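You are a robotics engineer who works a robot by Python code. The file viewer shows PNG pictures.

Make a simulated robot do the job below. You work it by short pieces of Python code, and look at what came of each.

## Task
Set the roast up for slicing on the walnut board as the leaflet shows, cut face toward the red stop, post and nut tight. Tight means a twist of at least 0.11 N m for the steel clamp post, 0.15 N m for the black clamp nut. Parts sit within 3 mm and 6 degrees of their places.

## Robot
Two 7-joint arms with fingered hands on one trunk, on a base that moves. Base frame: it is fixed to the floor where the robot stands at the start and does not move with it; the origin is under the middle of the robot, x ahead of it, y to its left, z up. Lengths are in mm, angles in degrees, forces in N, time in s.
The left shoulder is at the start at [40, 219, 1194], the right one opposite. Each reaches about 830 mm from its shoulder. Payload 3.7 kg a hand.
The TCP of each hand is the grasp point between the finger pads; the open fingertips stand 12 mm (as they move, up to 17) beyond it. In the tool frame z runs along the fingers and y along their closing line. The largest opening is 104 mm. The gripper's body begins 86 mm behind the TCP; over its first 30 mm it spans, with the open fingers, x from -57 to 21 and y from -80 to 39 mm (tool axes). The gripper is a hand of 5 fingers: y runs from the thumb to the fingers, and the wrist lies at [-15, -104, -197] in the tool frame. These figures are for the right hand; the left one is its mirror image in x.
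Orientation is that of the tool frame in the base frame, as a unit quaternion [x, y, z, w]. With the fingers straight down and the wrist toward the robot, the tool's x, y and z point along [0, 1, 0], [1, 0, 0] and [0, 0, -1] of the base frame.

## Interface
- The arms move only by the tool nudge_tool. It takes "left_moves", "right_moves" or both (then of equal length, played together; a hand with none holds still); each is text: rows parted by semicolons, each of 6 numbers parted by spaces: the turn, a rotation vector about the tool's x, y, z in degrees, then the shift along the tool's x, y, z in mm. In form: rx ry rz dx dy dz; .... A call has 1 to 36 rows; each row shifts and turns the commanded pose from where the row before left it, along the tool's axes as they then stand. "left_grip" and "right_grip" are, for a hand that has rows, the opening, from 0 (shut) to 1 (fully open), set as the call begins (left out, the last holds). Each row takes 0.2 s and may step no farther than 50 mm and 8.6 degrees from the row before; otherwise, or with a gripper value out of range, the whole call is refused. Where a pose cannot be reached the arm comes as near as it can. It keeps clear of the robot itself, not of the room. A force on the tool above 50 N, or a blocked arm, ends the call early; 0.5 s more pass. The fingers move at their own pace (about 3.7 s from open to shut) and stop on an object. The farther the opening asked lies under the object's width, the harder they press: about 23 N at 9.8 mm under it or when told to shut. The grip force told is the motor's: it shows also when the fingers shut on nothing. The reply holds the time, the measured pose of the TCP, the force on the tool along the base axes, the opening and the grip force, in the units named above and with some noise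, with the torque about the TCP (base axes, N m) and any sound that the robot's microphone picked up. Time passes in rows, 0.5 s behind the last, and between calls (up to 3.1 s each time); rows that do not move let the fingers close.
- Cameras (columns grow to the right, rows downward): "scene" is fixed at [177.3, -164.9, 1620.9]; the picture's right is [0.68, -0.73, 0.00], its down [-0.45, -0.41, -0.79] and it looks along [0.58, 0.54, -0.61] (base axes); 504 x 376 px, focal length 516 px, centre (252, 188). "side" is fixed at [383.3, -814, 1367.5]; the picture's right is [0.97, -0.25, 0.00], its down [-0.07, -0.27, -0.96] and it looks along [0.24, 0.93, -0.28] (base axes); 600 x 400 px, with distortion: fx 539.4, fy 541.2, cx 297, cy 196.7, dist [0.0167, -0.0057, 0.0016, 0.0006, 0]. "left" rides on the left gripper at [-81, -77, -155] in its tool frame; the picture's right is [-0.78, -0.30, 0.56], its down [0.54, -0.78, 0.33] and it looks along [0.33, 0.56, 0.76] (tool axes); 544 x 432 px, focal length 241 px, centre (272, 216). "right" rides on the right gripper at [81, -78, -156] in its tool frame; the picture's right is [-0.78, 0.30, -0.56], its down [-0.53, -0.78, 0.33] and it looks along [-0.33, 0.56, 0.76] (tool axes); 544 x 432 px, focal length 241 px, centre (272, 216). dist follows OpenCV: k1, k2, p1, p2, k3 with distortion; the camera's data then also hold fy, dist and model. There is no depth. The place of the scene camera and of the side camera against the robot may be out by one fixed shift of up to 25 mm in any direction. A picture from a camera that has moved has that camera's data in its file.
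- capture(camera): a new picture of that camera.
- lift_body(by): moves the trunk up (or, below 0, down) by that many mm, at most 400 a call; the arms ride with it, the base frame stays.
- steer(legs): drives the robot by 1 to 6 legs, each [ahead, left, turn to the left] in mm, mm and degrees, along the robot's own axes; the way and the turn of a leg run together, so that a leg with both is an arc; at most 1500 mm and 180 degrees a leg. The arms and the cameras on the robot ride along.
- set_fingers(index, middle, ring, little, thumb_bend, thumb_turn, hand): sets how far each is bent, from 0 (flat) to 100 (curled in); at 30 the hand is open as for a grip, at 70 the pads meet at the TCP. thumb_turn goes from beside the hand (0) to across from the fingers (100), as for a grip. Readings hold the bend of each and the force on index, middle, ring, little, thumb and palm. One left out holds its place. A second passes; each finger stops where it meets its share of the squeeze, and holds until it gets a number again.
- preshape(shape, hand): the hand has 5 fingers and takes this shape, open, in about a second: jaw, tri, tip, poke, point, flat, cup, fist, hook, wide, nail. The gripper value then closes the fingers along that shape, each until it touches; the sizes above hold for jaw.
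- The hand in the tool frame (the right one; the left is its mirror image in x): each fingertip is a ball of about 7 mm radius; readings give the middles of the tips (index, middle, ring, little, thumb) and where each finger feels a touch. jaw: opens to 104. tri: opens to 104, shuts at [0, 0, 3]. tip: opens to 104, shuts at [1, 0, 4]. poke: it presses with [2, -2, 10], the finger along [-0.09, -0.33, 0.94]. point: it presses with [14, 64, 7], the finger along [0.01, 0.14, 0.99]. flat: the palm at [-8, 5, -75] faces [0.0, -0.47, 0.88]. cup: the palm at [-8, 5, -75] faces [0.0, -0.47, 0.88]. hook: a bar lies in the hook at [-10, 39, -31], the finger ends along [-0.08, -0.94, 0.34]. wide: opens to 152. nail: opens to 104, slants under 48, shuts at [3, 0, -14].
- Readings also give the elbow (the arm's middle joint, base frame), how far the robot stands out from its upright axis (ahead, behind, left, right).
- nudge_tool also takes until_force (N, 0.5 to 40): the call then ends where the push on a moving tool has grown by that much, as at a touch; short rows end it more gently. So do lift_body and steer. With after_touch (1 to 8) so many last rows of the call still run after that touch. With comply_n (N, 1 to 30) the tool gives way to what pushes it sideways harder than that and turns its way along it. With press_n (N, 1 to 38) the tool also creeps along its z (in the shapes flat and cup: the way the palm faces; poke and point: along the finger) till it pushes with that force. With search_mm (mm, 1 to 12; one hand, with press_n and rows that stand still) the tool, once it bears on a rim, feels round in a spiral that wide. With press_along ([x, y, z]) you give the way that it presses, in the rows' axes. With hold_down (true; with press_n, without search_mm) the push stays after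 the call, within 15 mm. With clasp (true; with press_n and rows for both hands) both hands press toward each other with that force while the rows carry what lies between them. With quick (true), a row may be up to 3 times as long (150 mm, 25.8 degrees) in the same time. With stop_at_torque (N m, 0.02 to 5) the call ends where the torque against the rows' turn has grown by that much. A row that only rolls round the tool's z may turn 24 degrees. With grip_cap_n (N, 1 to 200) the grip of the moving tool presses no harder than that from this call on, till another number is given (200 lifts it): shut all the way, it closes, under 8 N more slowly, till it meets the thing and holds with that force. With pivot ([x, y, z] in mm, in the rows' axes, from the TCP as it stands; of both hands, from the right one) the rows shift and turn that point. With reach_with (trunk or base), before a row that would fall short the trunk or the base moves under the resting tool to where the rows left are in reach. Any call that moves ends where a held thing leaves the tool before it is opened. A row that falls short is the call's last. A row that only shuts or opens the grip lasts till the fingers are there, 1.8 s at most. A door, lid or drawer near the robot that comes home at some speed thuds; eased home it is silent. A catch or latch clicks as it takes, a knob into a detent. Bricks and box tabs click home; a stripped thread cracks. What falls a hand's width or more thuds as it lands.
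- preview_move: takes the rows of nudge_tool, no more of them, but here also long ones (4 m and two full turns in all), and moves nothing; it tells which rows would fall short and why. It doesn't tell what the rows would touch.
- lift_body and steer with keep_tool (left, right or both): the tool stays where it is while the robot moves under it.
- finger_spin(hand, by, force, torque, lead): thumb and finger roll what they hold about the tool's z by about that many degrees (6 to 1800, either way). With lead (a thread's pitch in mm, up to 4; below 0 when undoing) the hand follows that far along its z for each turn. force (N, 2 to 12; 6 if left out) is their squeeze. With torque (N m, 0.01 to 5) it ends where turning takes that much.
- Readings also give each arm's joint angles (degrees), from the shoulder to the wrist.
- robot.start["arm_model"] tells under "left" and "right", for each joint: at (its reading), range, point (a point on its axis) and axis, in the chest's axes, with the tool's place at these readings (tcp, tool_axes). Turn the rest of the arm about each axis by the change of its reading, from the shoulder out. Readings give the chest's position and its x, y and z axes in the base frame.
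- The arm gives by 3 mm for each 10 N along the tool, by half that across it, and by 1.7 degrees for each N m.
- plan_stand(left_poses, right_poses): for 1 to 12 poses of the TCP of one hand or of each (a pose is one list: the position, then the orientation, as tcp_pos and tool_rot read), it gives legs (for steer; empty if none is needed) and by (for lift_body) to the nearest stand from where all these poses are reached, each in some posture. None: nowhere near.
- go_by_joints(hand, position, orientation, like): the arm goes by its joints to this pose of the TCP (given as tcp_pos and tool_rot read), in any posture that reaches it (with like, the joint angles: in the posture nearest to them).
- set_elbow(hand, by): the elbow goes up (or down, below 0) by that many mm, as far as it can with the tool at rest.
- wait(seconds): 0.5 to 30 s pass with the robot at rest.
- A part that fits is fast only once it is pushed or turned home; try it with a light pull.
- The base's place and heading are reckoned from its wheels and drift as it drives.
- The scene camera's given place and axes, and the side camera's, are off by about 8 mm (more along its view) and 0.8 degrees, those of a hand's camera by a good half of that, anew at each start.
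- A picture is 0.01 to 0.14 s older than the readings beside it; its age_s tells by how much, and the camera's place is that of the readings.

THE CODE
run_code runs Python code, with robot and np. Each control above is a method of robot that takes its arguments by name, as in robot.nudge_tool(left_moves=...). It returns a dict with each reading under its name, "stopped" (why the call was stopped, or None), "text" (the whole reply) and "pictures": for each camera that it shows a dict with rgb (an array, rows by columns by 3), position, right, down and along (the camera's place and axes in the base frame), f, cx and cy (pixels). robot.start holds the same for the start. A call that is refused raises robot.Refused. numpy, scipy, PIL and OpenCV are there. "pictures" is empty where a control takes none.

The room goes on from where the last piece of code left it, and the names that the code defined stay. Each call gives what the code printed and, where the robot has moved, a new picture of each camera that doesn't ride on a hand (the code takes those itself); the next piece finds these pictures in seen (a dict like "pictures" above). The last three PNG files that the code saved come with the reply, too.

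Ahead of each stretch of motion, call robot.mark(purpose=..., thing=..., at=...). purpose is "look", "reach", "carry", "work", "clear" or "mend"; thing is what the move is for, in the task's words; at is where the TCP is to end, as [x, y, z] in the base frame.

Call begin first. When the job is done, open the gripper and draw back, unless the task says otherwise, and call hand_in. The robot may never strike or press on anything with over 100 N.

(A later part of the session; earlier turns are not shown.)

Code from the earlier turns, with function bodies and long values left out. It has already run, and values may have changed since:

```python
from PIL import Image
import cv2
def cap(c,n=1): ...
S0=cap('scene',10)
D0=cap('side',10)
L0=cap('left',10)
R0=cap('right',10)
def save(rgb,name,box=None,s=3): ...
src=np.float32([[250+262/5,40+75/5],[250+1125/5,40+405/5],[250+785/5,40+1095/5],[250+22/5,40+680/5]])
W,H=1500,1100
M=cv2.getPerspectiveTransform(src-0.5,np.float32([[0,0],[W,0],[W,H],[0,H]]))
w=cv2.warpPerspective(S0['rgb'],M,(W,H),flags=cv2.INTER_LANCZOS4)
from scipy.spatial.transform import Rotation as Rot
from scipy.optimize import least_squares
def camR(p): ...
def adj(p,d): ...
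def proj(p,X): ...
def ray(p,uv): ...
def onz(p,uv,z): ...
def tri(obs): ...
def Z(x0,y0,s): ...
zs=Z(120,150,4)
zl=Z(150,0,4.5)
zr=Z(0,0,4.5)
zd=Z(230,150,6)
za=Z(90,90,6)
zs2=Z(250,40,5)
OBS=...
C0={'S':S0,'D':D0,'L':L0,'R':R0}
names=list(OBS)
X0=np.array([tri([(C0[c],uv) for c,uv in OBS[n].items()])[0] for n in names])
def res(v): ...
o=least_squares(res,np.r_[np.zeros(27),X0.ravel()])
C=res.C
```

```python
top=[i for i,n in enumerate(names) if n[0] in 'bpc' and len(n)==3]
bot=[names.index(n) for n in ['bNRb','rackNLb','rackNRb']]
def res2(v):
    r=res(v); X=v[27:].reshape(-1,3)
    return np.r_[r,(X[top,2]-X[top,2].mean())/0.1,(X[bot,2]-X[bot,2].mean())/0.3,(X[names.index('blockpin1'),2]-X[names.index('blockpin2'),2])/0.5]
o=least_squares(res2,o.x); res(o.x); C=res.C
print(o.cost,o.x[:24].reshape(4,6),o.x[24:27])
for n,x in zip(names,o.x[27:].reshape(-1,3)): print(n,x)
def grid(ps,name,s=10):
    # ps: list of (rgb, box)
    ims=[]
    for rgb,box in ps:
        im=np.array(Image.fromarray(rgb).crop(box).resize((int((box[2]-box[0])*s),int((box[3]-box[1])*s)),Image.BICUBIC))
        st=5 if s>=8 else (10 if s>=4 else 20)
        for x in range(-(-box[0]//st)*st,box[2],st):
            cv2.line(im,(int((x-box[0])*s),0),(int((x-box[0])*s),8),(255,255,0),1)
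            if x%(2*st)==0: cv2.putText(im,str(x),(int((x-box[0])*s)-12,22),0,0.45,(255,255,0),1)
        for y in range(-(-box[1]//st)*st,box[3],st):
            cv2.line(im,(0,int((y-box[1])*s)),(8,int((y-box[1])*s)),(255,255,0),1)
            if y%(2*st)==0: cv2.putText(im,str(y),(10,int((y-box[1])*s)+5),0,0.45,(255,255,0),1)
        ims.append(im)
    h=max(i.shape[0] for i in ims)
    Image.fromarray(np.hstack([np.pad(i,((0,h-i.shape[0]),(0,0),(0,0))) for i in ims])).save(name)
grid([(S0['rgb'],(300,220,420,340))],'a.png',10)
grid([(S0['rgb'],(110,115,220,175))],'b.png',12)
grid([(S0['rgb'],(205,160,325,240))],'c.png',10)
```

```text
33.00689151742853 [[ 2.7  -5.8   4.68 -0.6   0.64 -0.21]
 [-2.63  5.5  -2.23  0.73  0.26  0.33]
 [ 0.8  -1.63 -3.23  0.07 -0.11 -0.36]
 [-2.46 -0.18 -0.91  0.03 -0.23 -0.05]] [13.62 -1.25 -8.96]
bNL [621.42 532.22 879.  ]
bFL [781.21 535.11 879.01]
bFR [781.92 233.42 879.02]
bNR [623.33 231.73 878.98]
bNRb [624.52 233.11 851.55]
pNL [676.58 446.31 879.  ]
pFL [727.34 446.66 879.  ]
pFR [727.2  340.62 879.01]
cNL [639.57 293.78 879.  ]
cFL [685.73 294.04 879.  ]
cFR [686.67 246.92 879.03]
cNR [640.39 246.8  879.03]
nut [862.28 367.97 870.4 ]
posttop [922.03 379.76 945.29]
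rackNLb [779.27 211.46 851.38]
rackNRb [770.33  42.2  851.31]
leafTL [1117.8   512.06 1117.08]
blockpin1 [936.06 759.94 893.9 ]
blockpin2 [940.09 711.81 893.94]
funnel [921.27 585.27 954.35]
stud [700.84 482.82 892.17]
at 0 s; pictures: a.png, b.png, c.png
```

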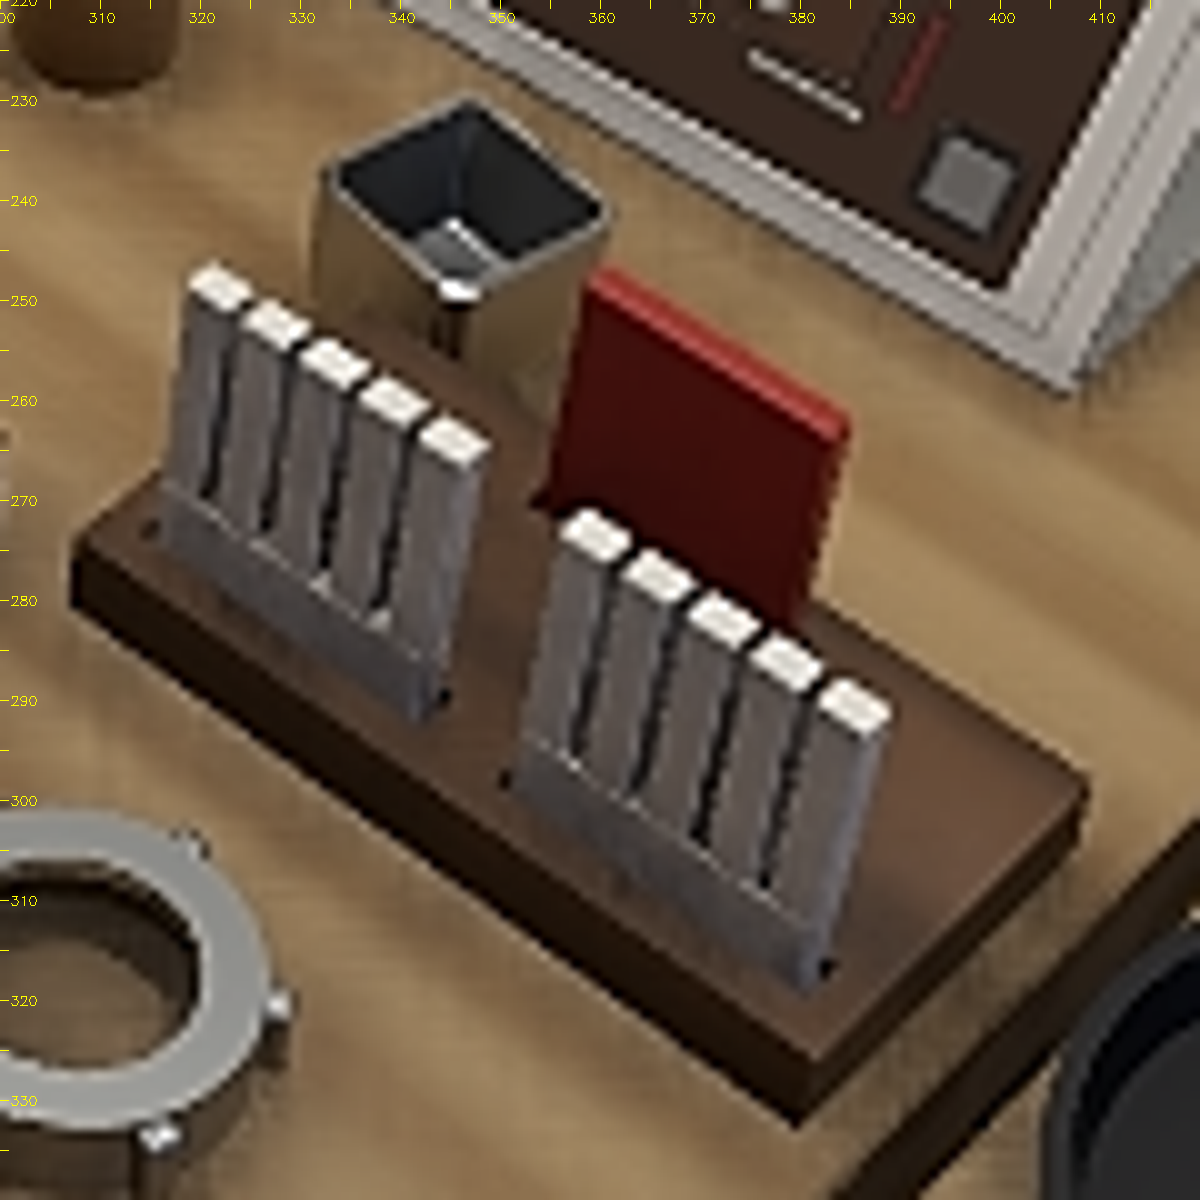

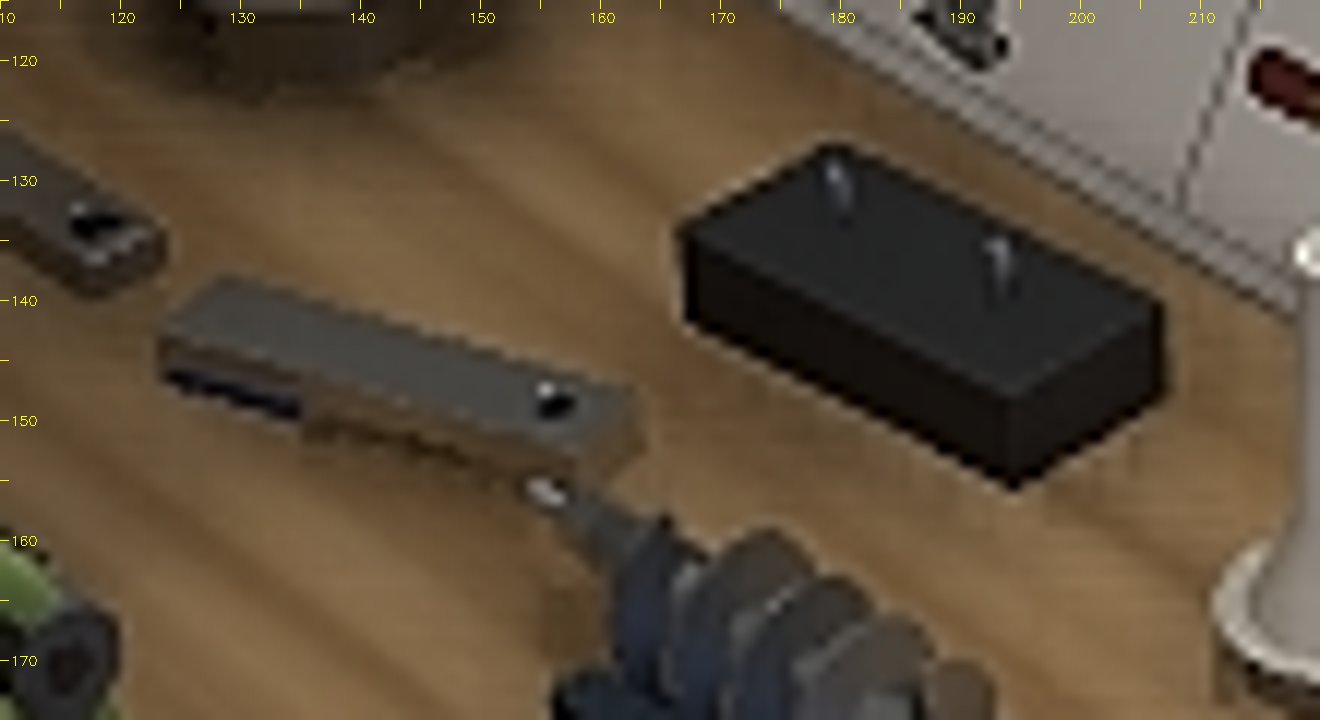

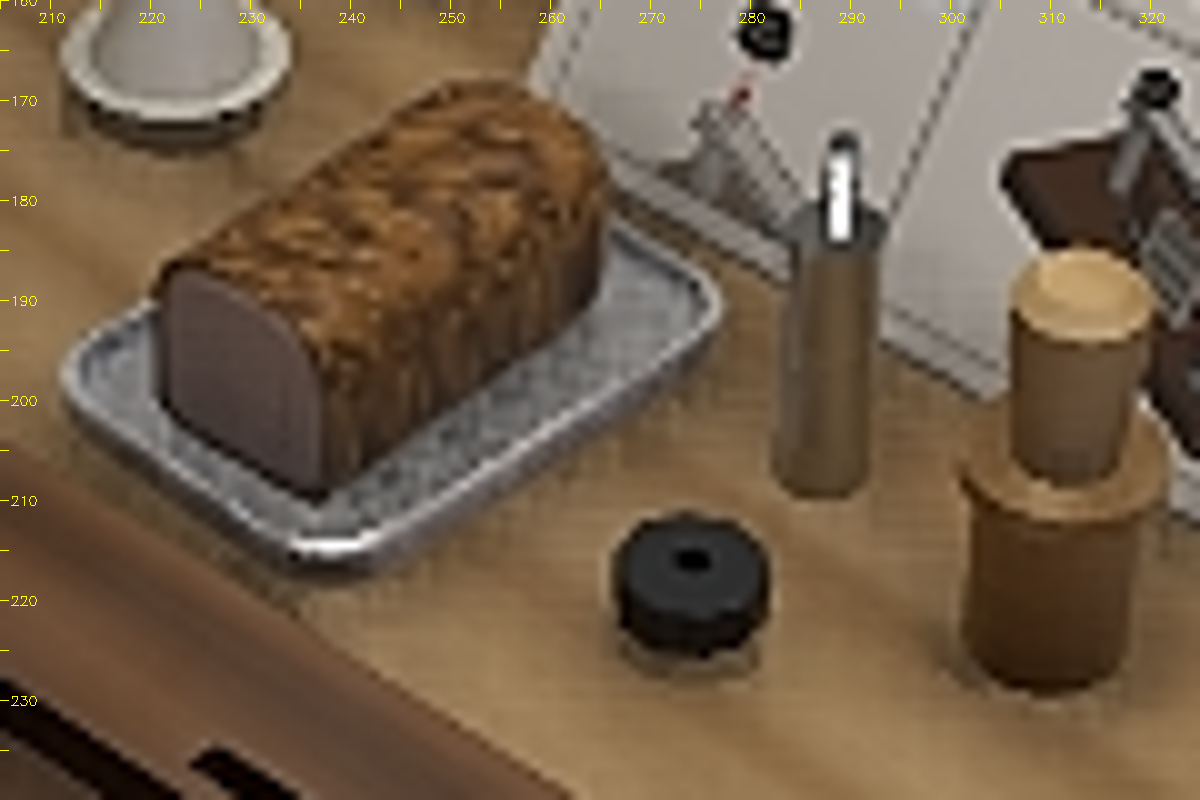

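```python
S=C['S'];D=C['D'];L=C['L'];R=C['R']
ZT=851.5
def vert(p,uvb,uvt,zb):
    b=onz(p,uvb,zb); r=least_squares(lambda h:proj(p,b+[0,0,h[0]])[0]-uvt,[10]); return b,r.x[0]
za=Z(300,220,10);zb=Z(110,115,12);zc=Z(205,160,10)
print('comb1 tooth L',tri([(S,za(220,287)),(L,zl(862,408)),(R,zr(927,297)),(D,zd(765,609))]))
print('comb1 tooth R',tri([(S,za(455,442)),(L,zl(972,323)),(R,zr(1019,380)),(D,zd(815,665))]))
print('comb2 tooth L',tri([(S,za(595,534)),(L,zl(1041,277)),(R,zr(1068,424)),(D,zd(845,700))]))
print('comb2 tooth R',tri([(S,za(854,706)),(L,zl(1167,183)),(R,zr(1150,499)),(D,zd(903,766))]))
print('red L',tri([(S,za(597,272)),(L,zl(897,290)),(R,zr(1046,329)),(D,zd(967,658))]))
print('red R',tri([(S,za(845,430)),(L,zl(1007,213)),(R,zr(1124,401)),(D,zd(1027,722))]))
print('cup FL',tri([(S,za(468,98)),(L,zl(762,392)),(R,zr(957,251))]))
print('cup NL',tri([(S,za(320,177)),(L,zl(775,443)),(R,zr(916,265))]))
print('cup FR',tri([(S,za(615,209)),(L,zl(826,351)),(R,zr(1017,304)),(D,zd(1083,727))]))
print('cup NR',tri([(S,za(458,300)),(L,zl(847,397)),(R,zr(977,324))]))
for uv in [(468,98),(320,177),(615,209),(458,300)]: print(onz(S,za(*uv),886))
print('rack',vert(S,za(797,1130),za(812,1060),ZT),onz(S,za(1092,783),870))
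print('block',vert(S,zb(1015,493),zb(1012,398),ZT),vert(S,zb(685,320),zb(675,230),ZT),vert(S,zb(1168,392),zb(1165,302),ZT))
for uv in [(155,335),(228,273),(640,392),(575,452),(556,402)]: print('arm',onz(S,zb(*uv),ZT+14))
print('post',vert(S,zc(820,470),zc(842,140),ZT),vert(S,zc(820,470),zc(838,222),ZT),onz(S,zc(772,465),ZT),onz(S,zc(870,475),ZT))
print('nut',onz(S,zc(612,562),869),onz(S,zc(770,570),869))
print('plunger',vert(S,zc(1045,635),zc(1082,290),ZT))
print('roast',onz(S,zc(162,405),ZT+3),onz(S,zc(322,503),ZT+3),onz(S,zc(595,300),ZT+3),vert(S,zc(240,453),zc(240,282),ZT+3))
print('leaf',onz(S,za(1065,395),ZT),onz(S,zc(530,85),ZT), onz(S,Z(90,90,6)(950,418),ZT), onz(S,Z(90,90,6)(365,55),ZT))
print('edge',onz(S,zs(0,355),ZT),onz(S,zs(475,780),ZT))
print('auger',[onz(S,Z(90,90,6)(*uv),ZT) for uv in [(397,512),(550,622),(665,560)]],onz(S,zb(540,490),ZT+25))
print('ring',onz(S,zs(747,665),ZT+18))
for n,uvs in {'stop':[(438,485),(449,493),(529,428),(519,421)],'near':[(311,421),(321,414),(416,481),(406,489)],'far':[(416,344),(426,338),(521,399),(512,405)]}.items():
    print(n,[onz(S,zs(*uv),879) for uv in uvs])
def ortho(p,z,x0,x1,y0,y1,s=2):
    xs=np.arange(x1,x0,-1/s)-.5/s; ys=np.arange(y1,y0,-1/s)-.5/s
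    Y,X=np.meshgrid(ys,xs); uv=proj(p,np.c_[X.ravel(),Y.ravel(),np.full(X.size,z)]).reshape(*X.shape,2)-0.5
    im=cv2.remap(p['rgb'],uv[...,0].astype(np.float32),uv[...,1].astype(np.float32),cv2.INTER_CUBIC)
    st=50 if s<3 else 10
    for x in range(int(-(-x0//st)*st),int(x1),st):
        v=int((x1-x)*s); cv2.line(im,(0,v),(10,v),(255,255,0),1); cv2.putText(im,str(x),(12,v+4),0,0.4,(255,255,0),1)
    for y in range(int(-(-y0//st)*st),int(y1),st):
        u=int((y1-y)*s); cv2.line(im,(u,0),(u,10),(255,255,0),1); cv2.putText(im,str(y),(u-12,22),0,0.4,(255,255,0),1)
    return im
Image.fromarray(ortho(S,ZT,550,1150,-50,1050,1.3)).save('a.png')
save(D0['rgb'],'b.png',None,2.3)
```

```text
comb1 tooth L (array([793.13, 196.56, 937.55]), array([-0.1 , -0.26,  0.43,  0.53,  0.25,  0.05,  0.28, -0.3 ]))
comb1 tooth R (array([790.11, 141.73, 938.06]), array([ 0.23, -0.26,  0.68,  0.73,  0.05, -0.26,  0.23, -0.35]))
comb2 tooth L (array([788.27, 111.09, 937.55]), array([ 0.14,  0.02,  0.21,  0.17, -0.2 , -0.08,  0.13, -0.22]))
comb2 tooth R (array([785.28,  56.84, 937.46]), array([ 0.36,  0.09,  0.15,  0.25, -0.24, -0.2 , -0.02, -0.25]))
red L (array([849.9 , 149.59, 931.25]), array([ 0.24,  0.04,  0.84,  0.8 ,  0.12, -0.73,  0.25, -0.34]))
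red R (array([847.19,  95.52, 929.57]), array([-0.27,  0.03,  0.23,  0.07, -0.02,  0.04,  0.34, -0.21]))
cup FL (array([916.16, 218.02, 887.21]), array([-0.18,  0.14,  0.12,  0.7 ,  0.99, -0.44]))
cup NL (array([878.81, 228.1 , 885.16]), array([-0.01, -0.2 ,  0.11,  0.1 ,  0.04,  0.09]))
cup FR (array([910.46, 178.19, 886.58]), array([-0.09, -0.18,  0.46, -0.19, -0.61,  0.07,  0.29, -0.13]))
cup NR (array([867.49, 186.11, 887.82]), array([ 0.37, -0.57,  0.5 , -0.17, -0.94,  0.23]))
[917.95 218.62 886.  ]
[877.55 227.28 886.  ]
[910.7  178.04 886.  ]
[867.34 186.61 886.  ]
rack (array([767.94,  42.03, 851.5 ]), np.float64(19.637224148833255)) [857.44  37.6  870.  ]
block (array([916.99, 684.98, 851.5 ]), np.float64(24.503610564999445)) (array([912.66, 789.11, 851.5 ]), np.float64(23.71830744309862)) (array([966.68, 689.34, 851.5 ]), np.float64(23.53178554973892))
arm [816.29 851.27 865.5 ]
arm [842.52 860.02 865.5 ]
arm [874.36 756.8  865.5 ]
arm [850.   749.08 865.5 ]
arm [859.46 766.97 865.5 ]
post (array([922.61, 380.4 , 851.5 ]), np.float64(93.87684292504763)) (array([922.61, 380.4 , 851.5 ]), np.float64(71.44880639253594)) [916.47 389.56 851.5 ] [929.05 370.93 851.5 ]
nut [850.83 381.39 869.  ] [872.38 354.45 869.  ]
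plunger (array([912.95, 308.48, 851.5 ]), np.float64(96.70885306961958))
roast [833.93 504.02 854.5 ] [834.04 453.08 854.5 ] [931.58 456.86 854.5 ] (array([833.93, 478.84, 854.5 ]), np.float64(49.591604411044884))
leaf [960.95  96.87 851.5 ] [988.67 528.7  851.5 ] [1000.42  572.6   851.5 ] [1032.72 1007.08  851.5 ]
edge [600.42 572.8  851.5 ] [580.96 207.5  851.5 ]
auger [array([795.93, 692.28, 851.5 ]), array([790.8 , 592.39, 851.5 ]), array([848.86, 588.66, 851.5 ])] [826.43 730.03 876.5 ]
ring [697.08 151.28 869.5 ]
stop [array([674.3 , 320.45, 879.  ]), array([674.2 , 313.04, 879.  ]), array([731.73, 314.04, 879.  ]), array([731.9 , 320.88, 879.  ])]
near [array([661.97, 395.97, 879.  ]), array([668.63, 395.89, 879.  ]), array([668.97, 329.95, 879.  ]), array([662.09, 329.81, 879.  ])]
far [array([736.28, 396.93, 879.  ]), array([742.98, 396.32, 879.  ]), array([743.82, 330.49, 879.  ]), array([737.67, 330.93, 879.  ])]
at 0 s; pictures: a.png, b.png
```

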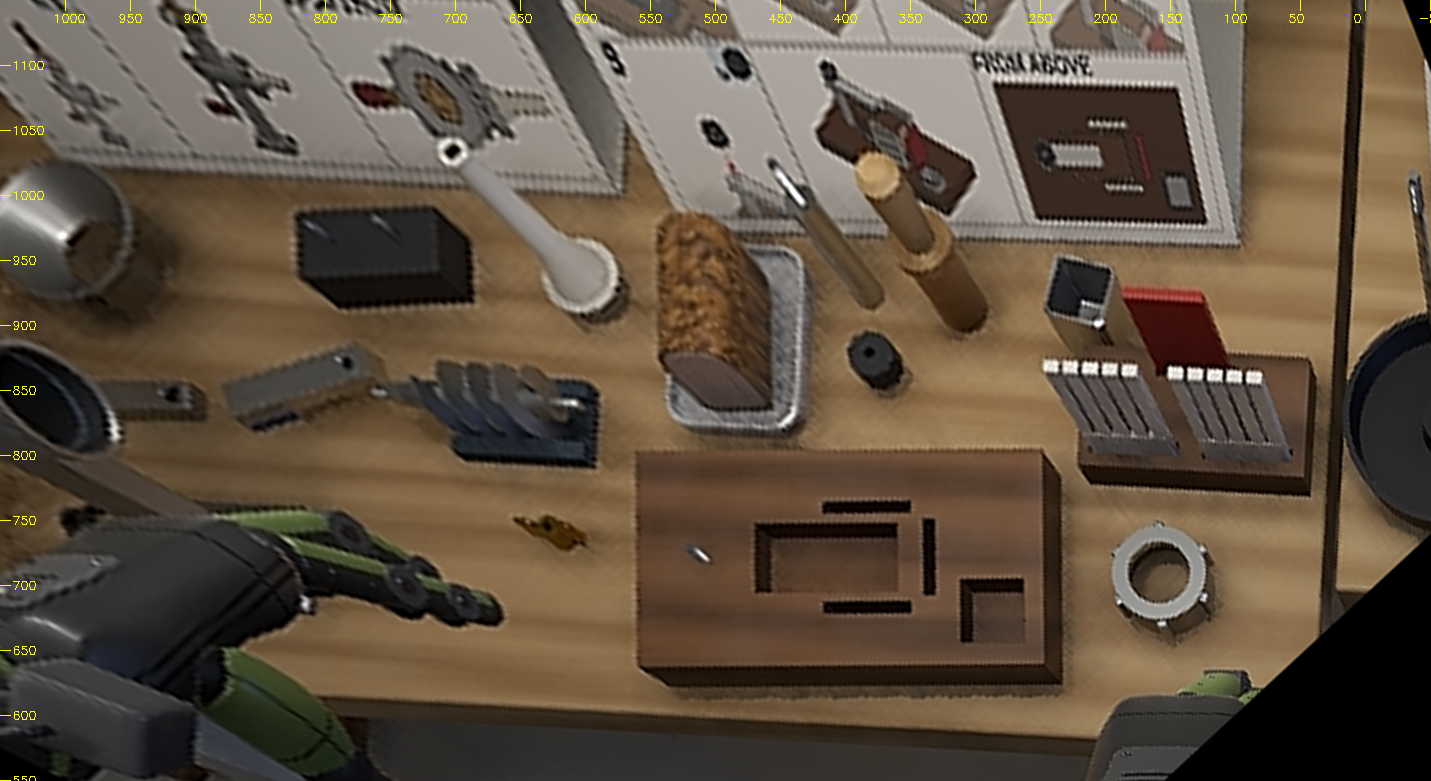

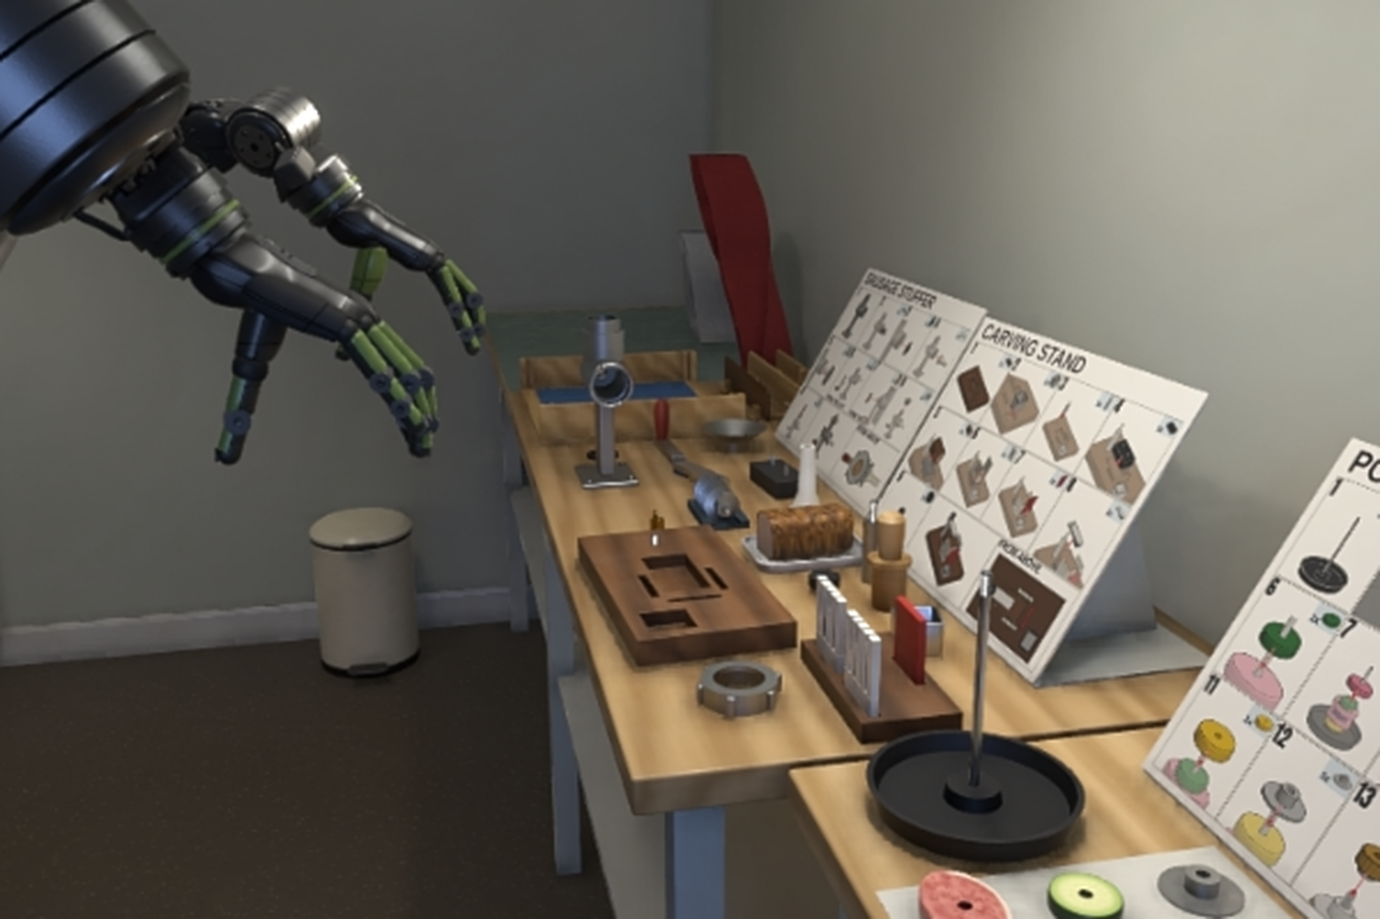

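```python
for uv in [(0,742),(50,703),(120,670),(190,661),(255,683),(300,740),(312,800)]:
    print('base',onz(R,np.array(uv)/2,200),onz(R,np.array(uv)/2,300))
print('leg',onz(R,np.array([290,510])/2,0),onz(L,np.array([900,497])/2,0))
print('edge',onz(R,np.array([412,386])/2,ZT),onz(L,np.array([1003,262])/2,ZT))
AM=robot.start['arm_model']
def fk(h,q):
    m=AM[h]; Rm=np.eye(3); t=np.zeros(3); pts=[];axs=[]
    for i in range(7):
        a=np.array(m['axis'][i]);a=a/np.linalg.norm(a);p=np.array(m['point'][i])
        pts.append(Rm@p+t);axs.append(Rm@a)
        Ri=cv2.Rodrigues(a*np.radians(q[i]-m['at'][i]))[0]
        t=t+Rm@(p-Ri@p);Rm=Rm@Ri
    return Rm@np.array(m['tcp'])+t, Rm@np.array(m['tool_axes']).T, np.array(pts), np.array(axs)
R_DOWN=np.array([[0,1,0],[1,0,0],[0,0,-1.]]).T
def ori(yaw,tx=0,ty=0):
    return Rot.from_euler('z',yaw,degrees=True).as_matrix()@R_DOWN@Rot.from_euler('y',ty,degrees=True).as_matrix()@Rot.from_euler('x',tx,degrees=True).as_matrix()
def ik(h,P,Rt,chest,q0=None,mar=3):
    rg=np.array(AM[h]['range']);q=np.array(AM[h]['at'] if q0 is None else q0,float)
    P=np.array(P)-chest
    for it in range(120):
        p,Rm,pts,axs=fk(h,q)
        e=np.r_[P-p,200*cv2.Rodrigues(Rt@Rm.T)[0].ravel()]
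        if np.linalg.norm(e)<0.2:break
        J=np.r_[np.cross(axs,p-pts).T,200*axs.T]
        for k in range(2):
            dq=np.degrees(J.T@np.linalg.solve(J@J.T+100*np.eye(6),e))
            bad=((q<=rg[:,0]+mar+1e-6)&(dq<0))|((q>=rg[:,1]-mar-1e-6)&(dq>0))
            if not bad.any():break
            J[:,bad]=0
        dq*=min(1,12/np.abs(dq).max());q=np.clip(q+dq,rg[:,0]+mar,rg[:,1]-mar)
    return q,np.linalg.norm(e),pts+chest
for h in ['left','right']:
    p,Rm,pts,axs=fk(h,np.zeros(7));print(p,Rm,pts,axs,sep='\n')
```

```text
base [ 83.42 222.64 200.  ] [101.15 209.95 300.  ]
base [141.56 203.06 200.  ] [154.08 192.12 300.  ]
base [207.73 151.78 200.  ] [214.33 145.43 300.  ]
base [251.74  69.83 200.  ] [254.4   70.83 300.  ]
base [254.74 -44.55 200.  ] [257.13 -33.31 300.  ]
base [ 197.7  -166.68  200.  ] [ 205.19 -144.51  300.  ]
base [ 121.87 -236.24  200.  ] [ 136.16 -207.84  300.  ]
leg [602.32  73.06   0.  ] [608.83  94.58   0.  ]
edge [568.89  46.38 851.5 ] [572.8   45.05 851.5 ]
[   4.18  203.54 -829.31]
[[ 0.   0.8 -0.6]
 [ 1.   0.   0. ]
 [ 0.  -0.6 -0.8]]
[[  38.4   148.7     0.9 ]
 [  38.4   217.2     1.  ]
 [  38.46  217.3   -94.15]
 [  58.82  217.66 -316.14]
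 [  38.92  217.84 -409.83]
 [  39.16  218.15 -608.89]
 [  39.27  218.24 -663.85]]
[[ 0. -1. -0.]
 [ 1. -0.  0.]
 [-0. -0.  1.]
 [-0. -1. -0.]
 [-0. -0.  1.]
 [-0. -1. -0.]
 [-0. -0.  1.]]
[   4.29 -204.79 -830.01]
[[ 0.   0.8 -0.6]
 [ 1.   0.   0. ]
 [ 0.  -0.6 -0.8]]
[[  38.4  -152.5     0.4 ]
 [  38.41 -221.1     0.28]
 [  38.51 -220.97  -94.87]
 [  58.86 -220.68 -316.81]
 [  38.99 -220.51 -410.49]
 [  39.29 -220.16 -609.65]
 [  39.42 -220.07 -664.61]]
[[ 0. -1. -0.]
 [-1.  0. -0.]
 [ 0.  0. -1.]
 [-0. -1. -0.]
 [ 0.  0. -1.]
 [ 0. -1. -0.]
 [ 0.  0. -1.]]
at 0 s; pictures: none, as the robot has not moved
```

```python
def pose(P,Rm): return [float(x) for x in P]+[float(x) for x in Rot.from_matrix(Rm).as_quat()]
LP={'block':([939.5,739,875],2.5),'blockP':([702,393,890],0),'roast':([883,479,885],-88),'roastP':([702,393,920],0),'arm':([845,805,865],18),'armP':([701,445,960],180),'armP2':([701,445,1000],180),'post':([922,380,915],-30),'postP':([701,483,945],-30),'nut':([862,368,865],-30),'nutP':([701,483,975],-30)}
RP={'cup':([893,203,882],-12),'cup2':([893,203,875],78),'cupP':([663,270,895],0),'cupP2':([663,270,895],90),'comb1':([791,169,930],-3),'comb2':([787,84,930],-3),'red':([851,122,925],-3),'redP':([703,317,930],90),'post':([922,380,915],0),'postP':([701,483,945],30),'nut':([862,368,865],0)}
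print(robot.plan_stand(left_poses=[pose(p,ori(y)) for p,y in LP.values()],right_poses=[pose(p,ori(y)) for p,y in RP.values()])['text'])
rng=np.random.default_rng(0)
for ch in [(280,440,1194),(300,440,1194),(300,440,1134),(310,420,1134)]:
    print(ch)
    for h,PP in (('left',LP),('right',RP)):
        out=[]
        for n,(p,y) in PP.items():
            w=np.array(p)+ori(y)@np.array([15 if h=='left' else -15,-104,-197])
            out.append('%s %.0f'%(n,np.linalg.norm(w-np.array(ch)-np.array(AM[h]['point'][1]))))
        print('  ',h,out)
ch=np.array([300,440,1150])
for sgn in (162,-198):
    q=np.array(AM['left']['at'])
    P0=np.array([730,800,1110]);P1=np.array([845,805,865])
    for t in np.linspace(0,1,8): q,e,pts=ik('left',P0+(P1-P0)*t,ori(18*t),ch,q)
    for t in np.linspace(0,1,12):
        q,e,pts=ik('left',np.array([845,805,1000])*(1-t)+np.array([701,445,1000])*t,ori(18+sgn*t),ch,q); print(sgn,round(t,2),q,round(e,1),pts[3])
```

```text
legs: [[375.0, 300.0, 0.0]]
by: -200.0
(280, 440, 1194)
   left ['block 539', 'blockP 390', 'roast 592', 'roastP 383', 'arm 462', 'armP 538', 'armP2 537', 'post 569', 'postP 324', 'nut 530', 'nutP 320']
   right ['cup 484', 'cup2 593', 'cupP 264', 'cupP2 378', 'comb1 379', 'comb2 397', 'red 447', 'redP 405', 'post 527', 'postP 364', 'nut 478']
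(300, 440, 1194)
   left ['block 520', 'blockP 376', 'roast 572', 'roastP 368', 'arm 444', 'armP 520', 'armP2 519', 'post 550', 'postP 305', 'nut 512', 'nutP 301']
   right ['cup 464', 'cup2 574', 'cupP 246', 'cupP2 359', 'comb1 359', 'comb2 379', 'red 428', 'redP 386', 'post 508', 'postP 348', 'nut 460']
(300, 440, 1134)
   left ['block 509', 'blockP 363', 'roast 563', 'roastP 360', 'arm 430', 'armP 519', 'armP2 523', 'post 545', 'postP 301', 'nut 500', 'nutP 303']
   right ['cup 453', 'cup2 564', 'cupP 228', 'cupP2 346', 'comb1 353', 'comb2 373', 'red 422', 'redP 380', 'post 502', 'postP 344', 'nut 446']
(310, 420, 1134)
   left ['block 503', 'blockP 342', 'roast 551', 'roastP 339', 'arm 427', 'armP 502', 'armP2 505', 'post 528', 'postP 284', 'nut 483', 'nutP 287']
   right ['cup 443', 'cup2 551', 'cupP 222', 'cupP2 334', 'comb1 340', 'comb2 356', 'red 407', 'redP 370', 'post 499', 'postP 348', 'nut 444']
162 0.0 [-39.25 131.47  24.88  99.35  82.82 -43.68  65.98] 0.0 [ 489.1   889.04 1307.64]
162 0.09 [-39.42 139.29  25.64 104.25  79.95 -52.85  90.62] 0.1 [ 508.31  857.22 1330.21]
162 0.18 [-43.63 144.    33.23 105.44  82.01 -66.72 108.11] 0.0 [ 531.73  834.48 1330.41]
162 0.27 [-54.79 144.    50.59 103.48  82.   -87.2  122.19] 0.1 [ 562.58  830.9  1294.42]
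162 0.36 [ -63.    144.     63.5   102.73   84.02 -100.48  136.43] 14.2 [ 580.28  828.96 1264.96]
162 0.45 [ -63.    144.     65.93  103.94   92.02 -102.51  151.53] 40.4 [ 580.12  828.66 1265.74]
162 0.55 [ -63.    144.     67.76  104.19  101.17 -102.45  166.79] 63.6 [ 579.98  828.45 1266.34]
162 0.64 [ -63.    144.     67.24   98.96  111.54 -100.48  169.  ] 90.1 [ 580.02  828.51 1266.17]
162 0.73 [ -63.    144.     75.57   88.83  117.79 -106.09  169.  ] 125.4 [ 580.28  828.95 1264.99]
162 0.82 [-52.7  144.    45.81  98.29 141.75 -80.   169.  ] 159.9 [ 580.34  829.75 1263.63]
162 0.91 [-52.18 144.    39.36  99.94 158.89 -70.93 169.  ] 186.0 [ 556.25  833.13 1301.28]
162 1.0 [-55.53 144.    40.07 102.34 161.   -63.68 169.  ] 212.0 [ 564.63  833.   1288.5 ]
-198 0.0 [-39.25 131.47  24.88  99.35  82.82 -43.68  65.98] 0.0 [ 489.1   889.04 1307.64]
-198 0.09 [-38.49 127.62  26.96 102.65  88.31 -38.04  45.97] 0.0 [ 477.1   902.65 1297.66]
-198 0.18 [-40.76 124.37  31.92 103.56  99.65 -35.86  20.75] 0.1 [ 473.66  912.82 1282.74]
-198 0.27 [-46.6  122.31  40.41 102.6  112.67 -38.45  -5.2 ] 0.1 [ 479.84  918.14 1264.58]
-198 0.36 [-53.76 122.96  49.4  100.23 124.09 -44.14 -27.92] 0.0 [ 495.4   914.89 1250.7 ]
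-198 0.45 [-60.16 126.25  56.86  96.96 132.71 -51.54 -46.58] 0.0 [ 518.12  902.91 1242.23]
-198 0.55 [-63.   132.39  59.16  93.08 140.91 -58.71 -63.46] 0.0 [ 544.74  879.71 1245.37]
-198 0.64 [-62.99 140.79  57.23  88.83 149.16 -65.45 -79.68] 0.0 [ 571.57  844.51 1258.42]
-198 0.73 [-63.   144.    58.7   90.82 150.5  -68.98 -91.17] 18.8 [ 580.52  829.62 1263.44]
-198 0.82 [ -63.    144.     61.95   96.24  148.4   -70.39 -100.74] 49.4 [ 580.37  829.16 1264.47]
-198 0.91 [ -63.    144.     65.13  101.47  145.58  -71.63 -110.56] 81.3 [ 580.18  828.75 1265.49]
-198 1.0 [ -63.    144.     68.21  106.54  141.95  -72.65 -120.87] 113.6 [ 579.95  828.41 1266.48]
at 0 s; pictures: scene, side
```

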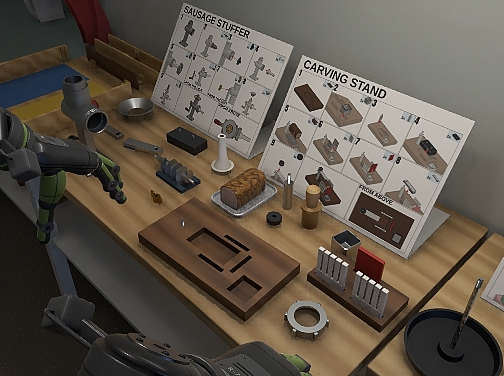

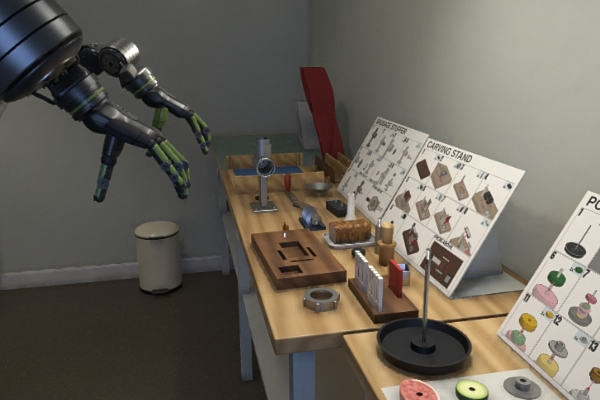

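```python
def Rx(a):c,s=np.cos(a),np.sin(a);return np.array([[1,0,0],[0,c,-s],[0,s,c]])
def Ry(a):c,s=np.cos(a),np.sin(a);return np.array([[c,0,s],[0,1,0],[-s,0,c]])
def Rz(a):c,s=np.cos(a),np.sin(a);return np.array([[c,-s,0],[s,c,0],[0,0,1]])
T0=fk('left',np.zeros(7))[1]
def wrap(a): return (np.array(a)+180)%360-180
def aik(h,P,Rt,chest,sw):
    P=np.array(P,float)-chest
    if h=='right':
        My=np.diag([1,-1,1.]);P=My@P-[0,4,0];Rt=My@Rt@np.diag([-1,1,1.])
    W=P+Rt@np.array([15,-104,-197.])-np.array([38.4,217.2,1]);d=np.linalg.norm(W)
    a=np.hypot(317,20);b=np.hypot(293,20)
    if d>a+b-1:return []
    q4=np.pi-np.arccos((a*a+b*b-d*d)/(2*a*b))+np.arctan(20/317)+np.arctan(20/293)
    E0=np.array([20,0,-317.]);W0=E0+Ry(-q4)@np.array([-20,0,-293.])
    def fr(w,e):
        w=w/np.linalg.norm(w);e=e-w*(e@w);e/=np.linalg.norm(e);return np.array([w,e,np.cross(w,e)]).T
    w=W/d;dn=np.array([0,0,-1.]);dn=dn-w*(dn@w);dn/=np.linalg.norm(dn);out=np.cross(w,dn)
    e=dn*np.cos(np.radians(sw))+out*np.sin(np.radians(sw))
    R3=fr(W,e)@fr(W0,E0).T
    a1,a2,a3=Rot.from_matrix(R3).as_euler('YXZ',degrees=True)
    Rw=(R3@Ry(-q4)).T@Rt@T0.T
    b1,b2,b3=Rot.from_matrix(Rw).as_euler('ZYZ',degrees=True)
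    rg=np.array(AM[h]['range']);res_=[]
    for s in ([-a1,a2,a3],[-a1+180,180-a2,a3+180]):
        for t in ([b1,-b2,b3],[b1+180,b2,b3+180]):
            q=wrap(np.r_[s,np.degrees(q4),t]);m=np.minimum(q-rg[:,0],rg[:,1]-q).min()
            if m>0:res_.append((q,m))
    return res_
print([aik('left',[430,360,-37],ori(0),np.zeros(3),s) for s in (90,100)])
print([aik('right',[358,-7,-30],ori(0),np.zeros(3),s) for s in (110,120)])
ch=np.array([300,440,1194])
for sgn in (162,-198):
    for t in np.linspace(0,1,7):
        P=np.array([845,805,900])*(1-t)+np.array([701,445,960])*t
        print(sgn,18+sgn*t)
        for sw in (30,60,90):
            print('    ',sw,[(q.round(),round(m)) for q,m in aik('left',P,ori(18+sgn*t),ch,sw)])
```

```text
[[(array([ 163.89,   74.54, -141.9 ,  114.42,   92.12,  -71.7 ,   35.24]), np.float64(5.100757593033592)), (array([ 163.89,   74.54, -141.9 ,  114.42,  -87.88,   71.7 , -144.76]), np.float64(5.100757593033592)), (array([-16.11, 105.46,  38.1 , 114.42,  92.12, -71.7 ,  35.24]), np.float64(29.58252054978601)), (array([ -16.11,  105.46,   38.1 ,  114.42,  -87.88,   71.7 , -144.76]), np.float64(27.244330568664395))], [(array([ -3.91, 112.55,  20.66, 114.42,  97.37, -63.04,  34.47]), np.float64(29.58252054978601)), (array([  -3.91,  112.55,   20.66,  114.42,  -82.63,   63.04, -145.53]), np.float64(26.465930230506785))]]
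[[(array([123.61,  20.47, -86.16, 120.69,  88.68, -93.8 , 100.08]), np.float64(21.201702606544146)), (array([123.61,  20.47, -86.16, 120.69, -91.32,  93.8 , -79.92]), np.float64(21.20170260654413))], [(array([132.54,  20.4 , -94.77, 120.69,  93.09, -84.82,  99.94]), np.float64(23.31090555848391)), (array([132.54,  20.4 , -94.77, 120.69, -86.91,  84.82, -80.06]), np.float64(23.31090555848391))]]
162 18.0
     30 [(array([ 28.,  30.,  -5.,  97.,  19., -87.,  23.]), 28), (array([  28.,   30.,   -5.,   97., -161.,   87., -157.]), 3)]
     60 [(array([ 36.,  51., -32.,  97.,  35., -76.,  44.]), 39), (array([  36.,   51.,  -32.,   97., -145.,   76., -136.]), 19)]
     90 [(array([ 70.,  63., -81.,  97.,  47., -61.,  62.]), 47), (array([  70.,   63.,  -81.,   97., -133.,   61., -118.]), 31)]
162 45.0
     30 [(array([  31.,   24.,  -17.,  104.,   -0., -107.,   55.]), 8)]
     60 [(array([  45.,   44.,  -45.,  104.,   24., -102.,   79.]), 13), (array([  45.,   44.,  -45.,  104., -156.,  102., -101.]), 8)]
     90 [(array([ 77.,  53., -89., 104.,  43., -88., 100.]), 27), (array([  77.,   53.,  -89.,  104., -137.,   88.,  -80.]), 27)]
162 72.0
     30 []
     60 []
     90 [(array([  81.,   38.,  -92.,  100.,   54., -109.,  131.]), 6), (array([  81.,   38.,  -92.,  100., -126.,  109.,  -49.]), 6)]
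162 99.0
     30 []
     60 []
     90 []
162 126.0
     30 []
     60 []
     90 []
162 153.0
     30 []
     60 []
     90 []
162 180.0
     30 []
     60 []
     90 [(array([  86.,    8.,  -92.,   71.,  121., -103., -114.]), 12), (array([ 86.,   8., -92.,  71., -59., 103.,  66.]), 12)]
-198 18.0
     30 [(array([ 28.,  30.,  -5.,  97.,  19., -87.,  23.]), 28), (array([  28.,   30.,   -5.,   97., -161.,   87., -157.]), 3)]
     60 [(array([ 36.,  51., -32.,  97.,  35., -76.,  44.]), 39), (array([  36.,   51.,  -32.,   97., -145.,   76., -136.]), 19)]
     90 [(array([ 70.,  63., -81.,  97.,  47., -61.,  62.]), 47), (array([  70.,   63.,  -81.,   97., -133.,   61., -118.]), 31)]
-198 -15.0
     30 [(array([ 26.,  31.,  -3., 102.,  39., -87.,  -4.]), 28)]
     60 [(array([ 34.,  53., -29., 102.,  53., -69.,  13.]), 42), (array([  34.,   53.,  -29.,  102., -127.,   69., -167.]), 5)]
     90 [(array([ 70.,  66., -80., 102.,  64., -49.,  28.]), 42), (array([  70.,   66.,  -80.,  102., -116.,   49., -152.]), 20)]
-198 -48.0
     30 [(array([ 29.,  30.,  -6., 100.,  57., -93., -29.]), 22), (array([  29.,   30.,   -6.,  100., -123.,   93.,  151.]), 21)]
     60 [(array([ 39.,  51., -33., 100.,  74., -71., -19.]), 44), (array([  39.,   51.,  -33.,  100., -106.,   71.,  161.]), 11)]
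     90 [(array([ 74.,  63., -84., 100.,  91., -48., -15.]), 44), (array([ 74.,  63., -84., 100., -89.,  48., 165.]), 7)]
-198 -81.0
     30 [(array([  37.,   27.,  -14.,   94.,   70., -103.,  -50.]), 12), (array([  37.,   27.,  -14.,   94., -110.,  103.,  130.]), 12)]
     60 [(array([ 50.,  45., -43.,  94.,  90., -80., -46.]), 35), (array([ 50.,  45., -43.,  94., -90.,  80., 134.]), 35)]
     90 [(array([ 79.,  54., -88.,  94., 111., -58., -50.]), 50), (array([ 79.,  54., -88.,  94., -69.,  58., 130.]), 42)]
-198 -114.0
     30 [(array([  46.,   19.,  -24.,   87.,   77., -114.,  -69.]), 1), (array([  46.,   19.,  -24.,   87., -103.,  114.,  111.]), 1)]
     60 [(array([ 59.,  35., -53.,  87.,  98., -93., -68.]), 22), (array([ 59.,  35., -53.,  87., -82.,  93., 112.]), 22)]
     90 [(array([ 83.,  41., -90.,  87., 121., -73., -75.]), 42), (array([ 83.,  41., -90.,  87., -59.,  73., 105.]), 42)]
-198 -146.99999999999997
     30 []
     60 [(array([  66.,   21.,  -60.,   79.,  101., -107.,  -87.]), 8), (array([ 66.,  21., -60.,  79., -79., 107.,  93.]), 8)]
     90 [(array([ 85.,  25., -91.,  79., 123., -89., -95.]), 26), (array([ 85.,  25., -91.,  79., -57.,  89.,  85.]), 26)]
-198 -180.0
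     30 []
     60 []
     90 [(array([  86.,    8.,  -92.,   71.,  121., -103., -114.]), 12), (array([ 86.,   8., -92.,  71., -59., 103.,  66.]), 12)]
at 0 s; pictures: none, as the robot has not moved
```

```python
print(tri([(S,np.array([75.5,79.])),(D,np.array([604,318])/2.3)]))
print(tri([(S,np.array([95.5,121.5])),(D,zd(214,105))]))
print([onz(D,zd(*uv),ZT) for uv in [(140,378),(287,368),(120,322),(255,315)]])
grid([(S0['rgb'],(40,60,140,180))],'a.png',8)
```

```text
(array([ 719.03,  843.87, 1085.08]), array([-0.22,  0.35,  0.42, -0.39]))
(array([ 713.51,  782.45, 1003.09]), array([-0.03,  0.04,  0.05, -0.05]))
[array([675.97, 810.56, 851.5 ]), array([755.37, 807.4 , 851.5 ]), array([684.39, 920.02, 851.5 ]), array([760.83, 913.53, 851.5 ])]
at 0 s; pictures: a.png
```

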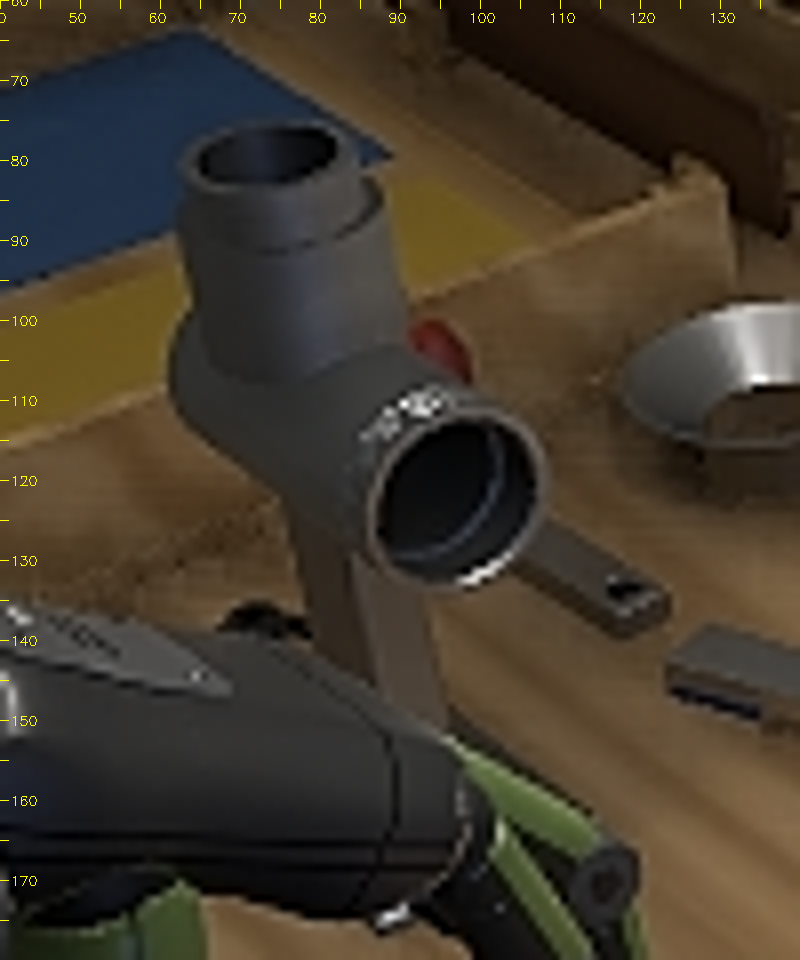

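```python
robot.mark(purpose='reach',thing='steel cup',at=[660,327,1162])
r=robot.steer(legs=[[300,330,0]]); print(r['text']); last=r
L1=cap('left',8);R1=cap('right',8);S1=cap('scene',4)
print(S1['position'])
save(L1['rgb'],'l.png',None,2.4);save(R1['rgb'],'r.png',None,2.4)
```

```text
time: 3.3
left_tcp_pos: [733.7, 692.5, 1154.0]
left_tool_rot: [0.707, 0.708, -0.002, 0.001]
left_contact_force: [-0.4, 0.3, -0.6]
left_torque: [0.02, 0.01, 0.0]
left_grip_width: 103.6
left_grasp_force: 0.2
left_shape: jaw
left_bend: [30.0, 30.0, 30.0, 30.0, 30.0, 97.0]
left_finger forces: [0.1, 0.0, 0.0, 0.0, 0.0, 0.0]
left_fingertips: [[-6.0, 58.1, 4.0], [10.9, 59.0, 3.5], [28.0, 60.4, -0.1], [42.6, 57.3, -19.5], [0.0, -58.7, 2.4]]
left_joint angles: [-4.8, 111.6, 22.2, 114.7, 96.5, -64.1, 35.0]
left_elbow: [369.5, 841.5, 1314.8]
right_tcp_pos: [662.9, 326.4, 1162.3]
right_tool_rot: [0.707, 0.707, -0.001, 0.0]
right_contact_force: [-0.4, -0.9, 1.7]
right_torque: [0.01, 0.04, -0.02]
right_grip_width: 103.5
right_grasp_force: 0.0
right_shape: jaw
right_bend: [30.0, 30.0, 30.0, 30.0, 30.0, 97.0]
right_finger forces: [0.1, 0.0, 0.0, 0.0, 0.1, 0.0]
right_fingertips: [[6.2, 57.9, 2.6], [-10.6, 59.4, 3.8], [-28.2, 59.0, 0.4], [-43.0, 56.8, -18.7], [-0.6, -58.4, 1.9]]
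right_joint angles: [129.0, 20.6, -91.1, 120.9, -88.7, 88.6, -79.8]
right_elbow: [576.1, 14.4, 1386.5]
trunk travel left (down, up): [-431.0, 40.0]
robot x, y, heading: [302.5, 331.7, -0.1]
stands out: [509.0, 322.0, 590.0, 365.0]
chest position: [304.1, 332.6, 1194.4]
chest axes: [[1.0, -0.0002, -0.0016], [0.0002, 1.0, -0.002], [0.0016, 0.002, 1.0]]
[ 177.3 -164.9 1620.9]
at 3 s; pictures: scene, side, l.png, r.png
```

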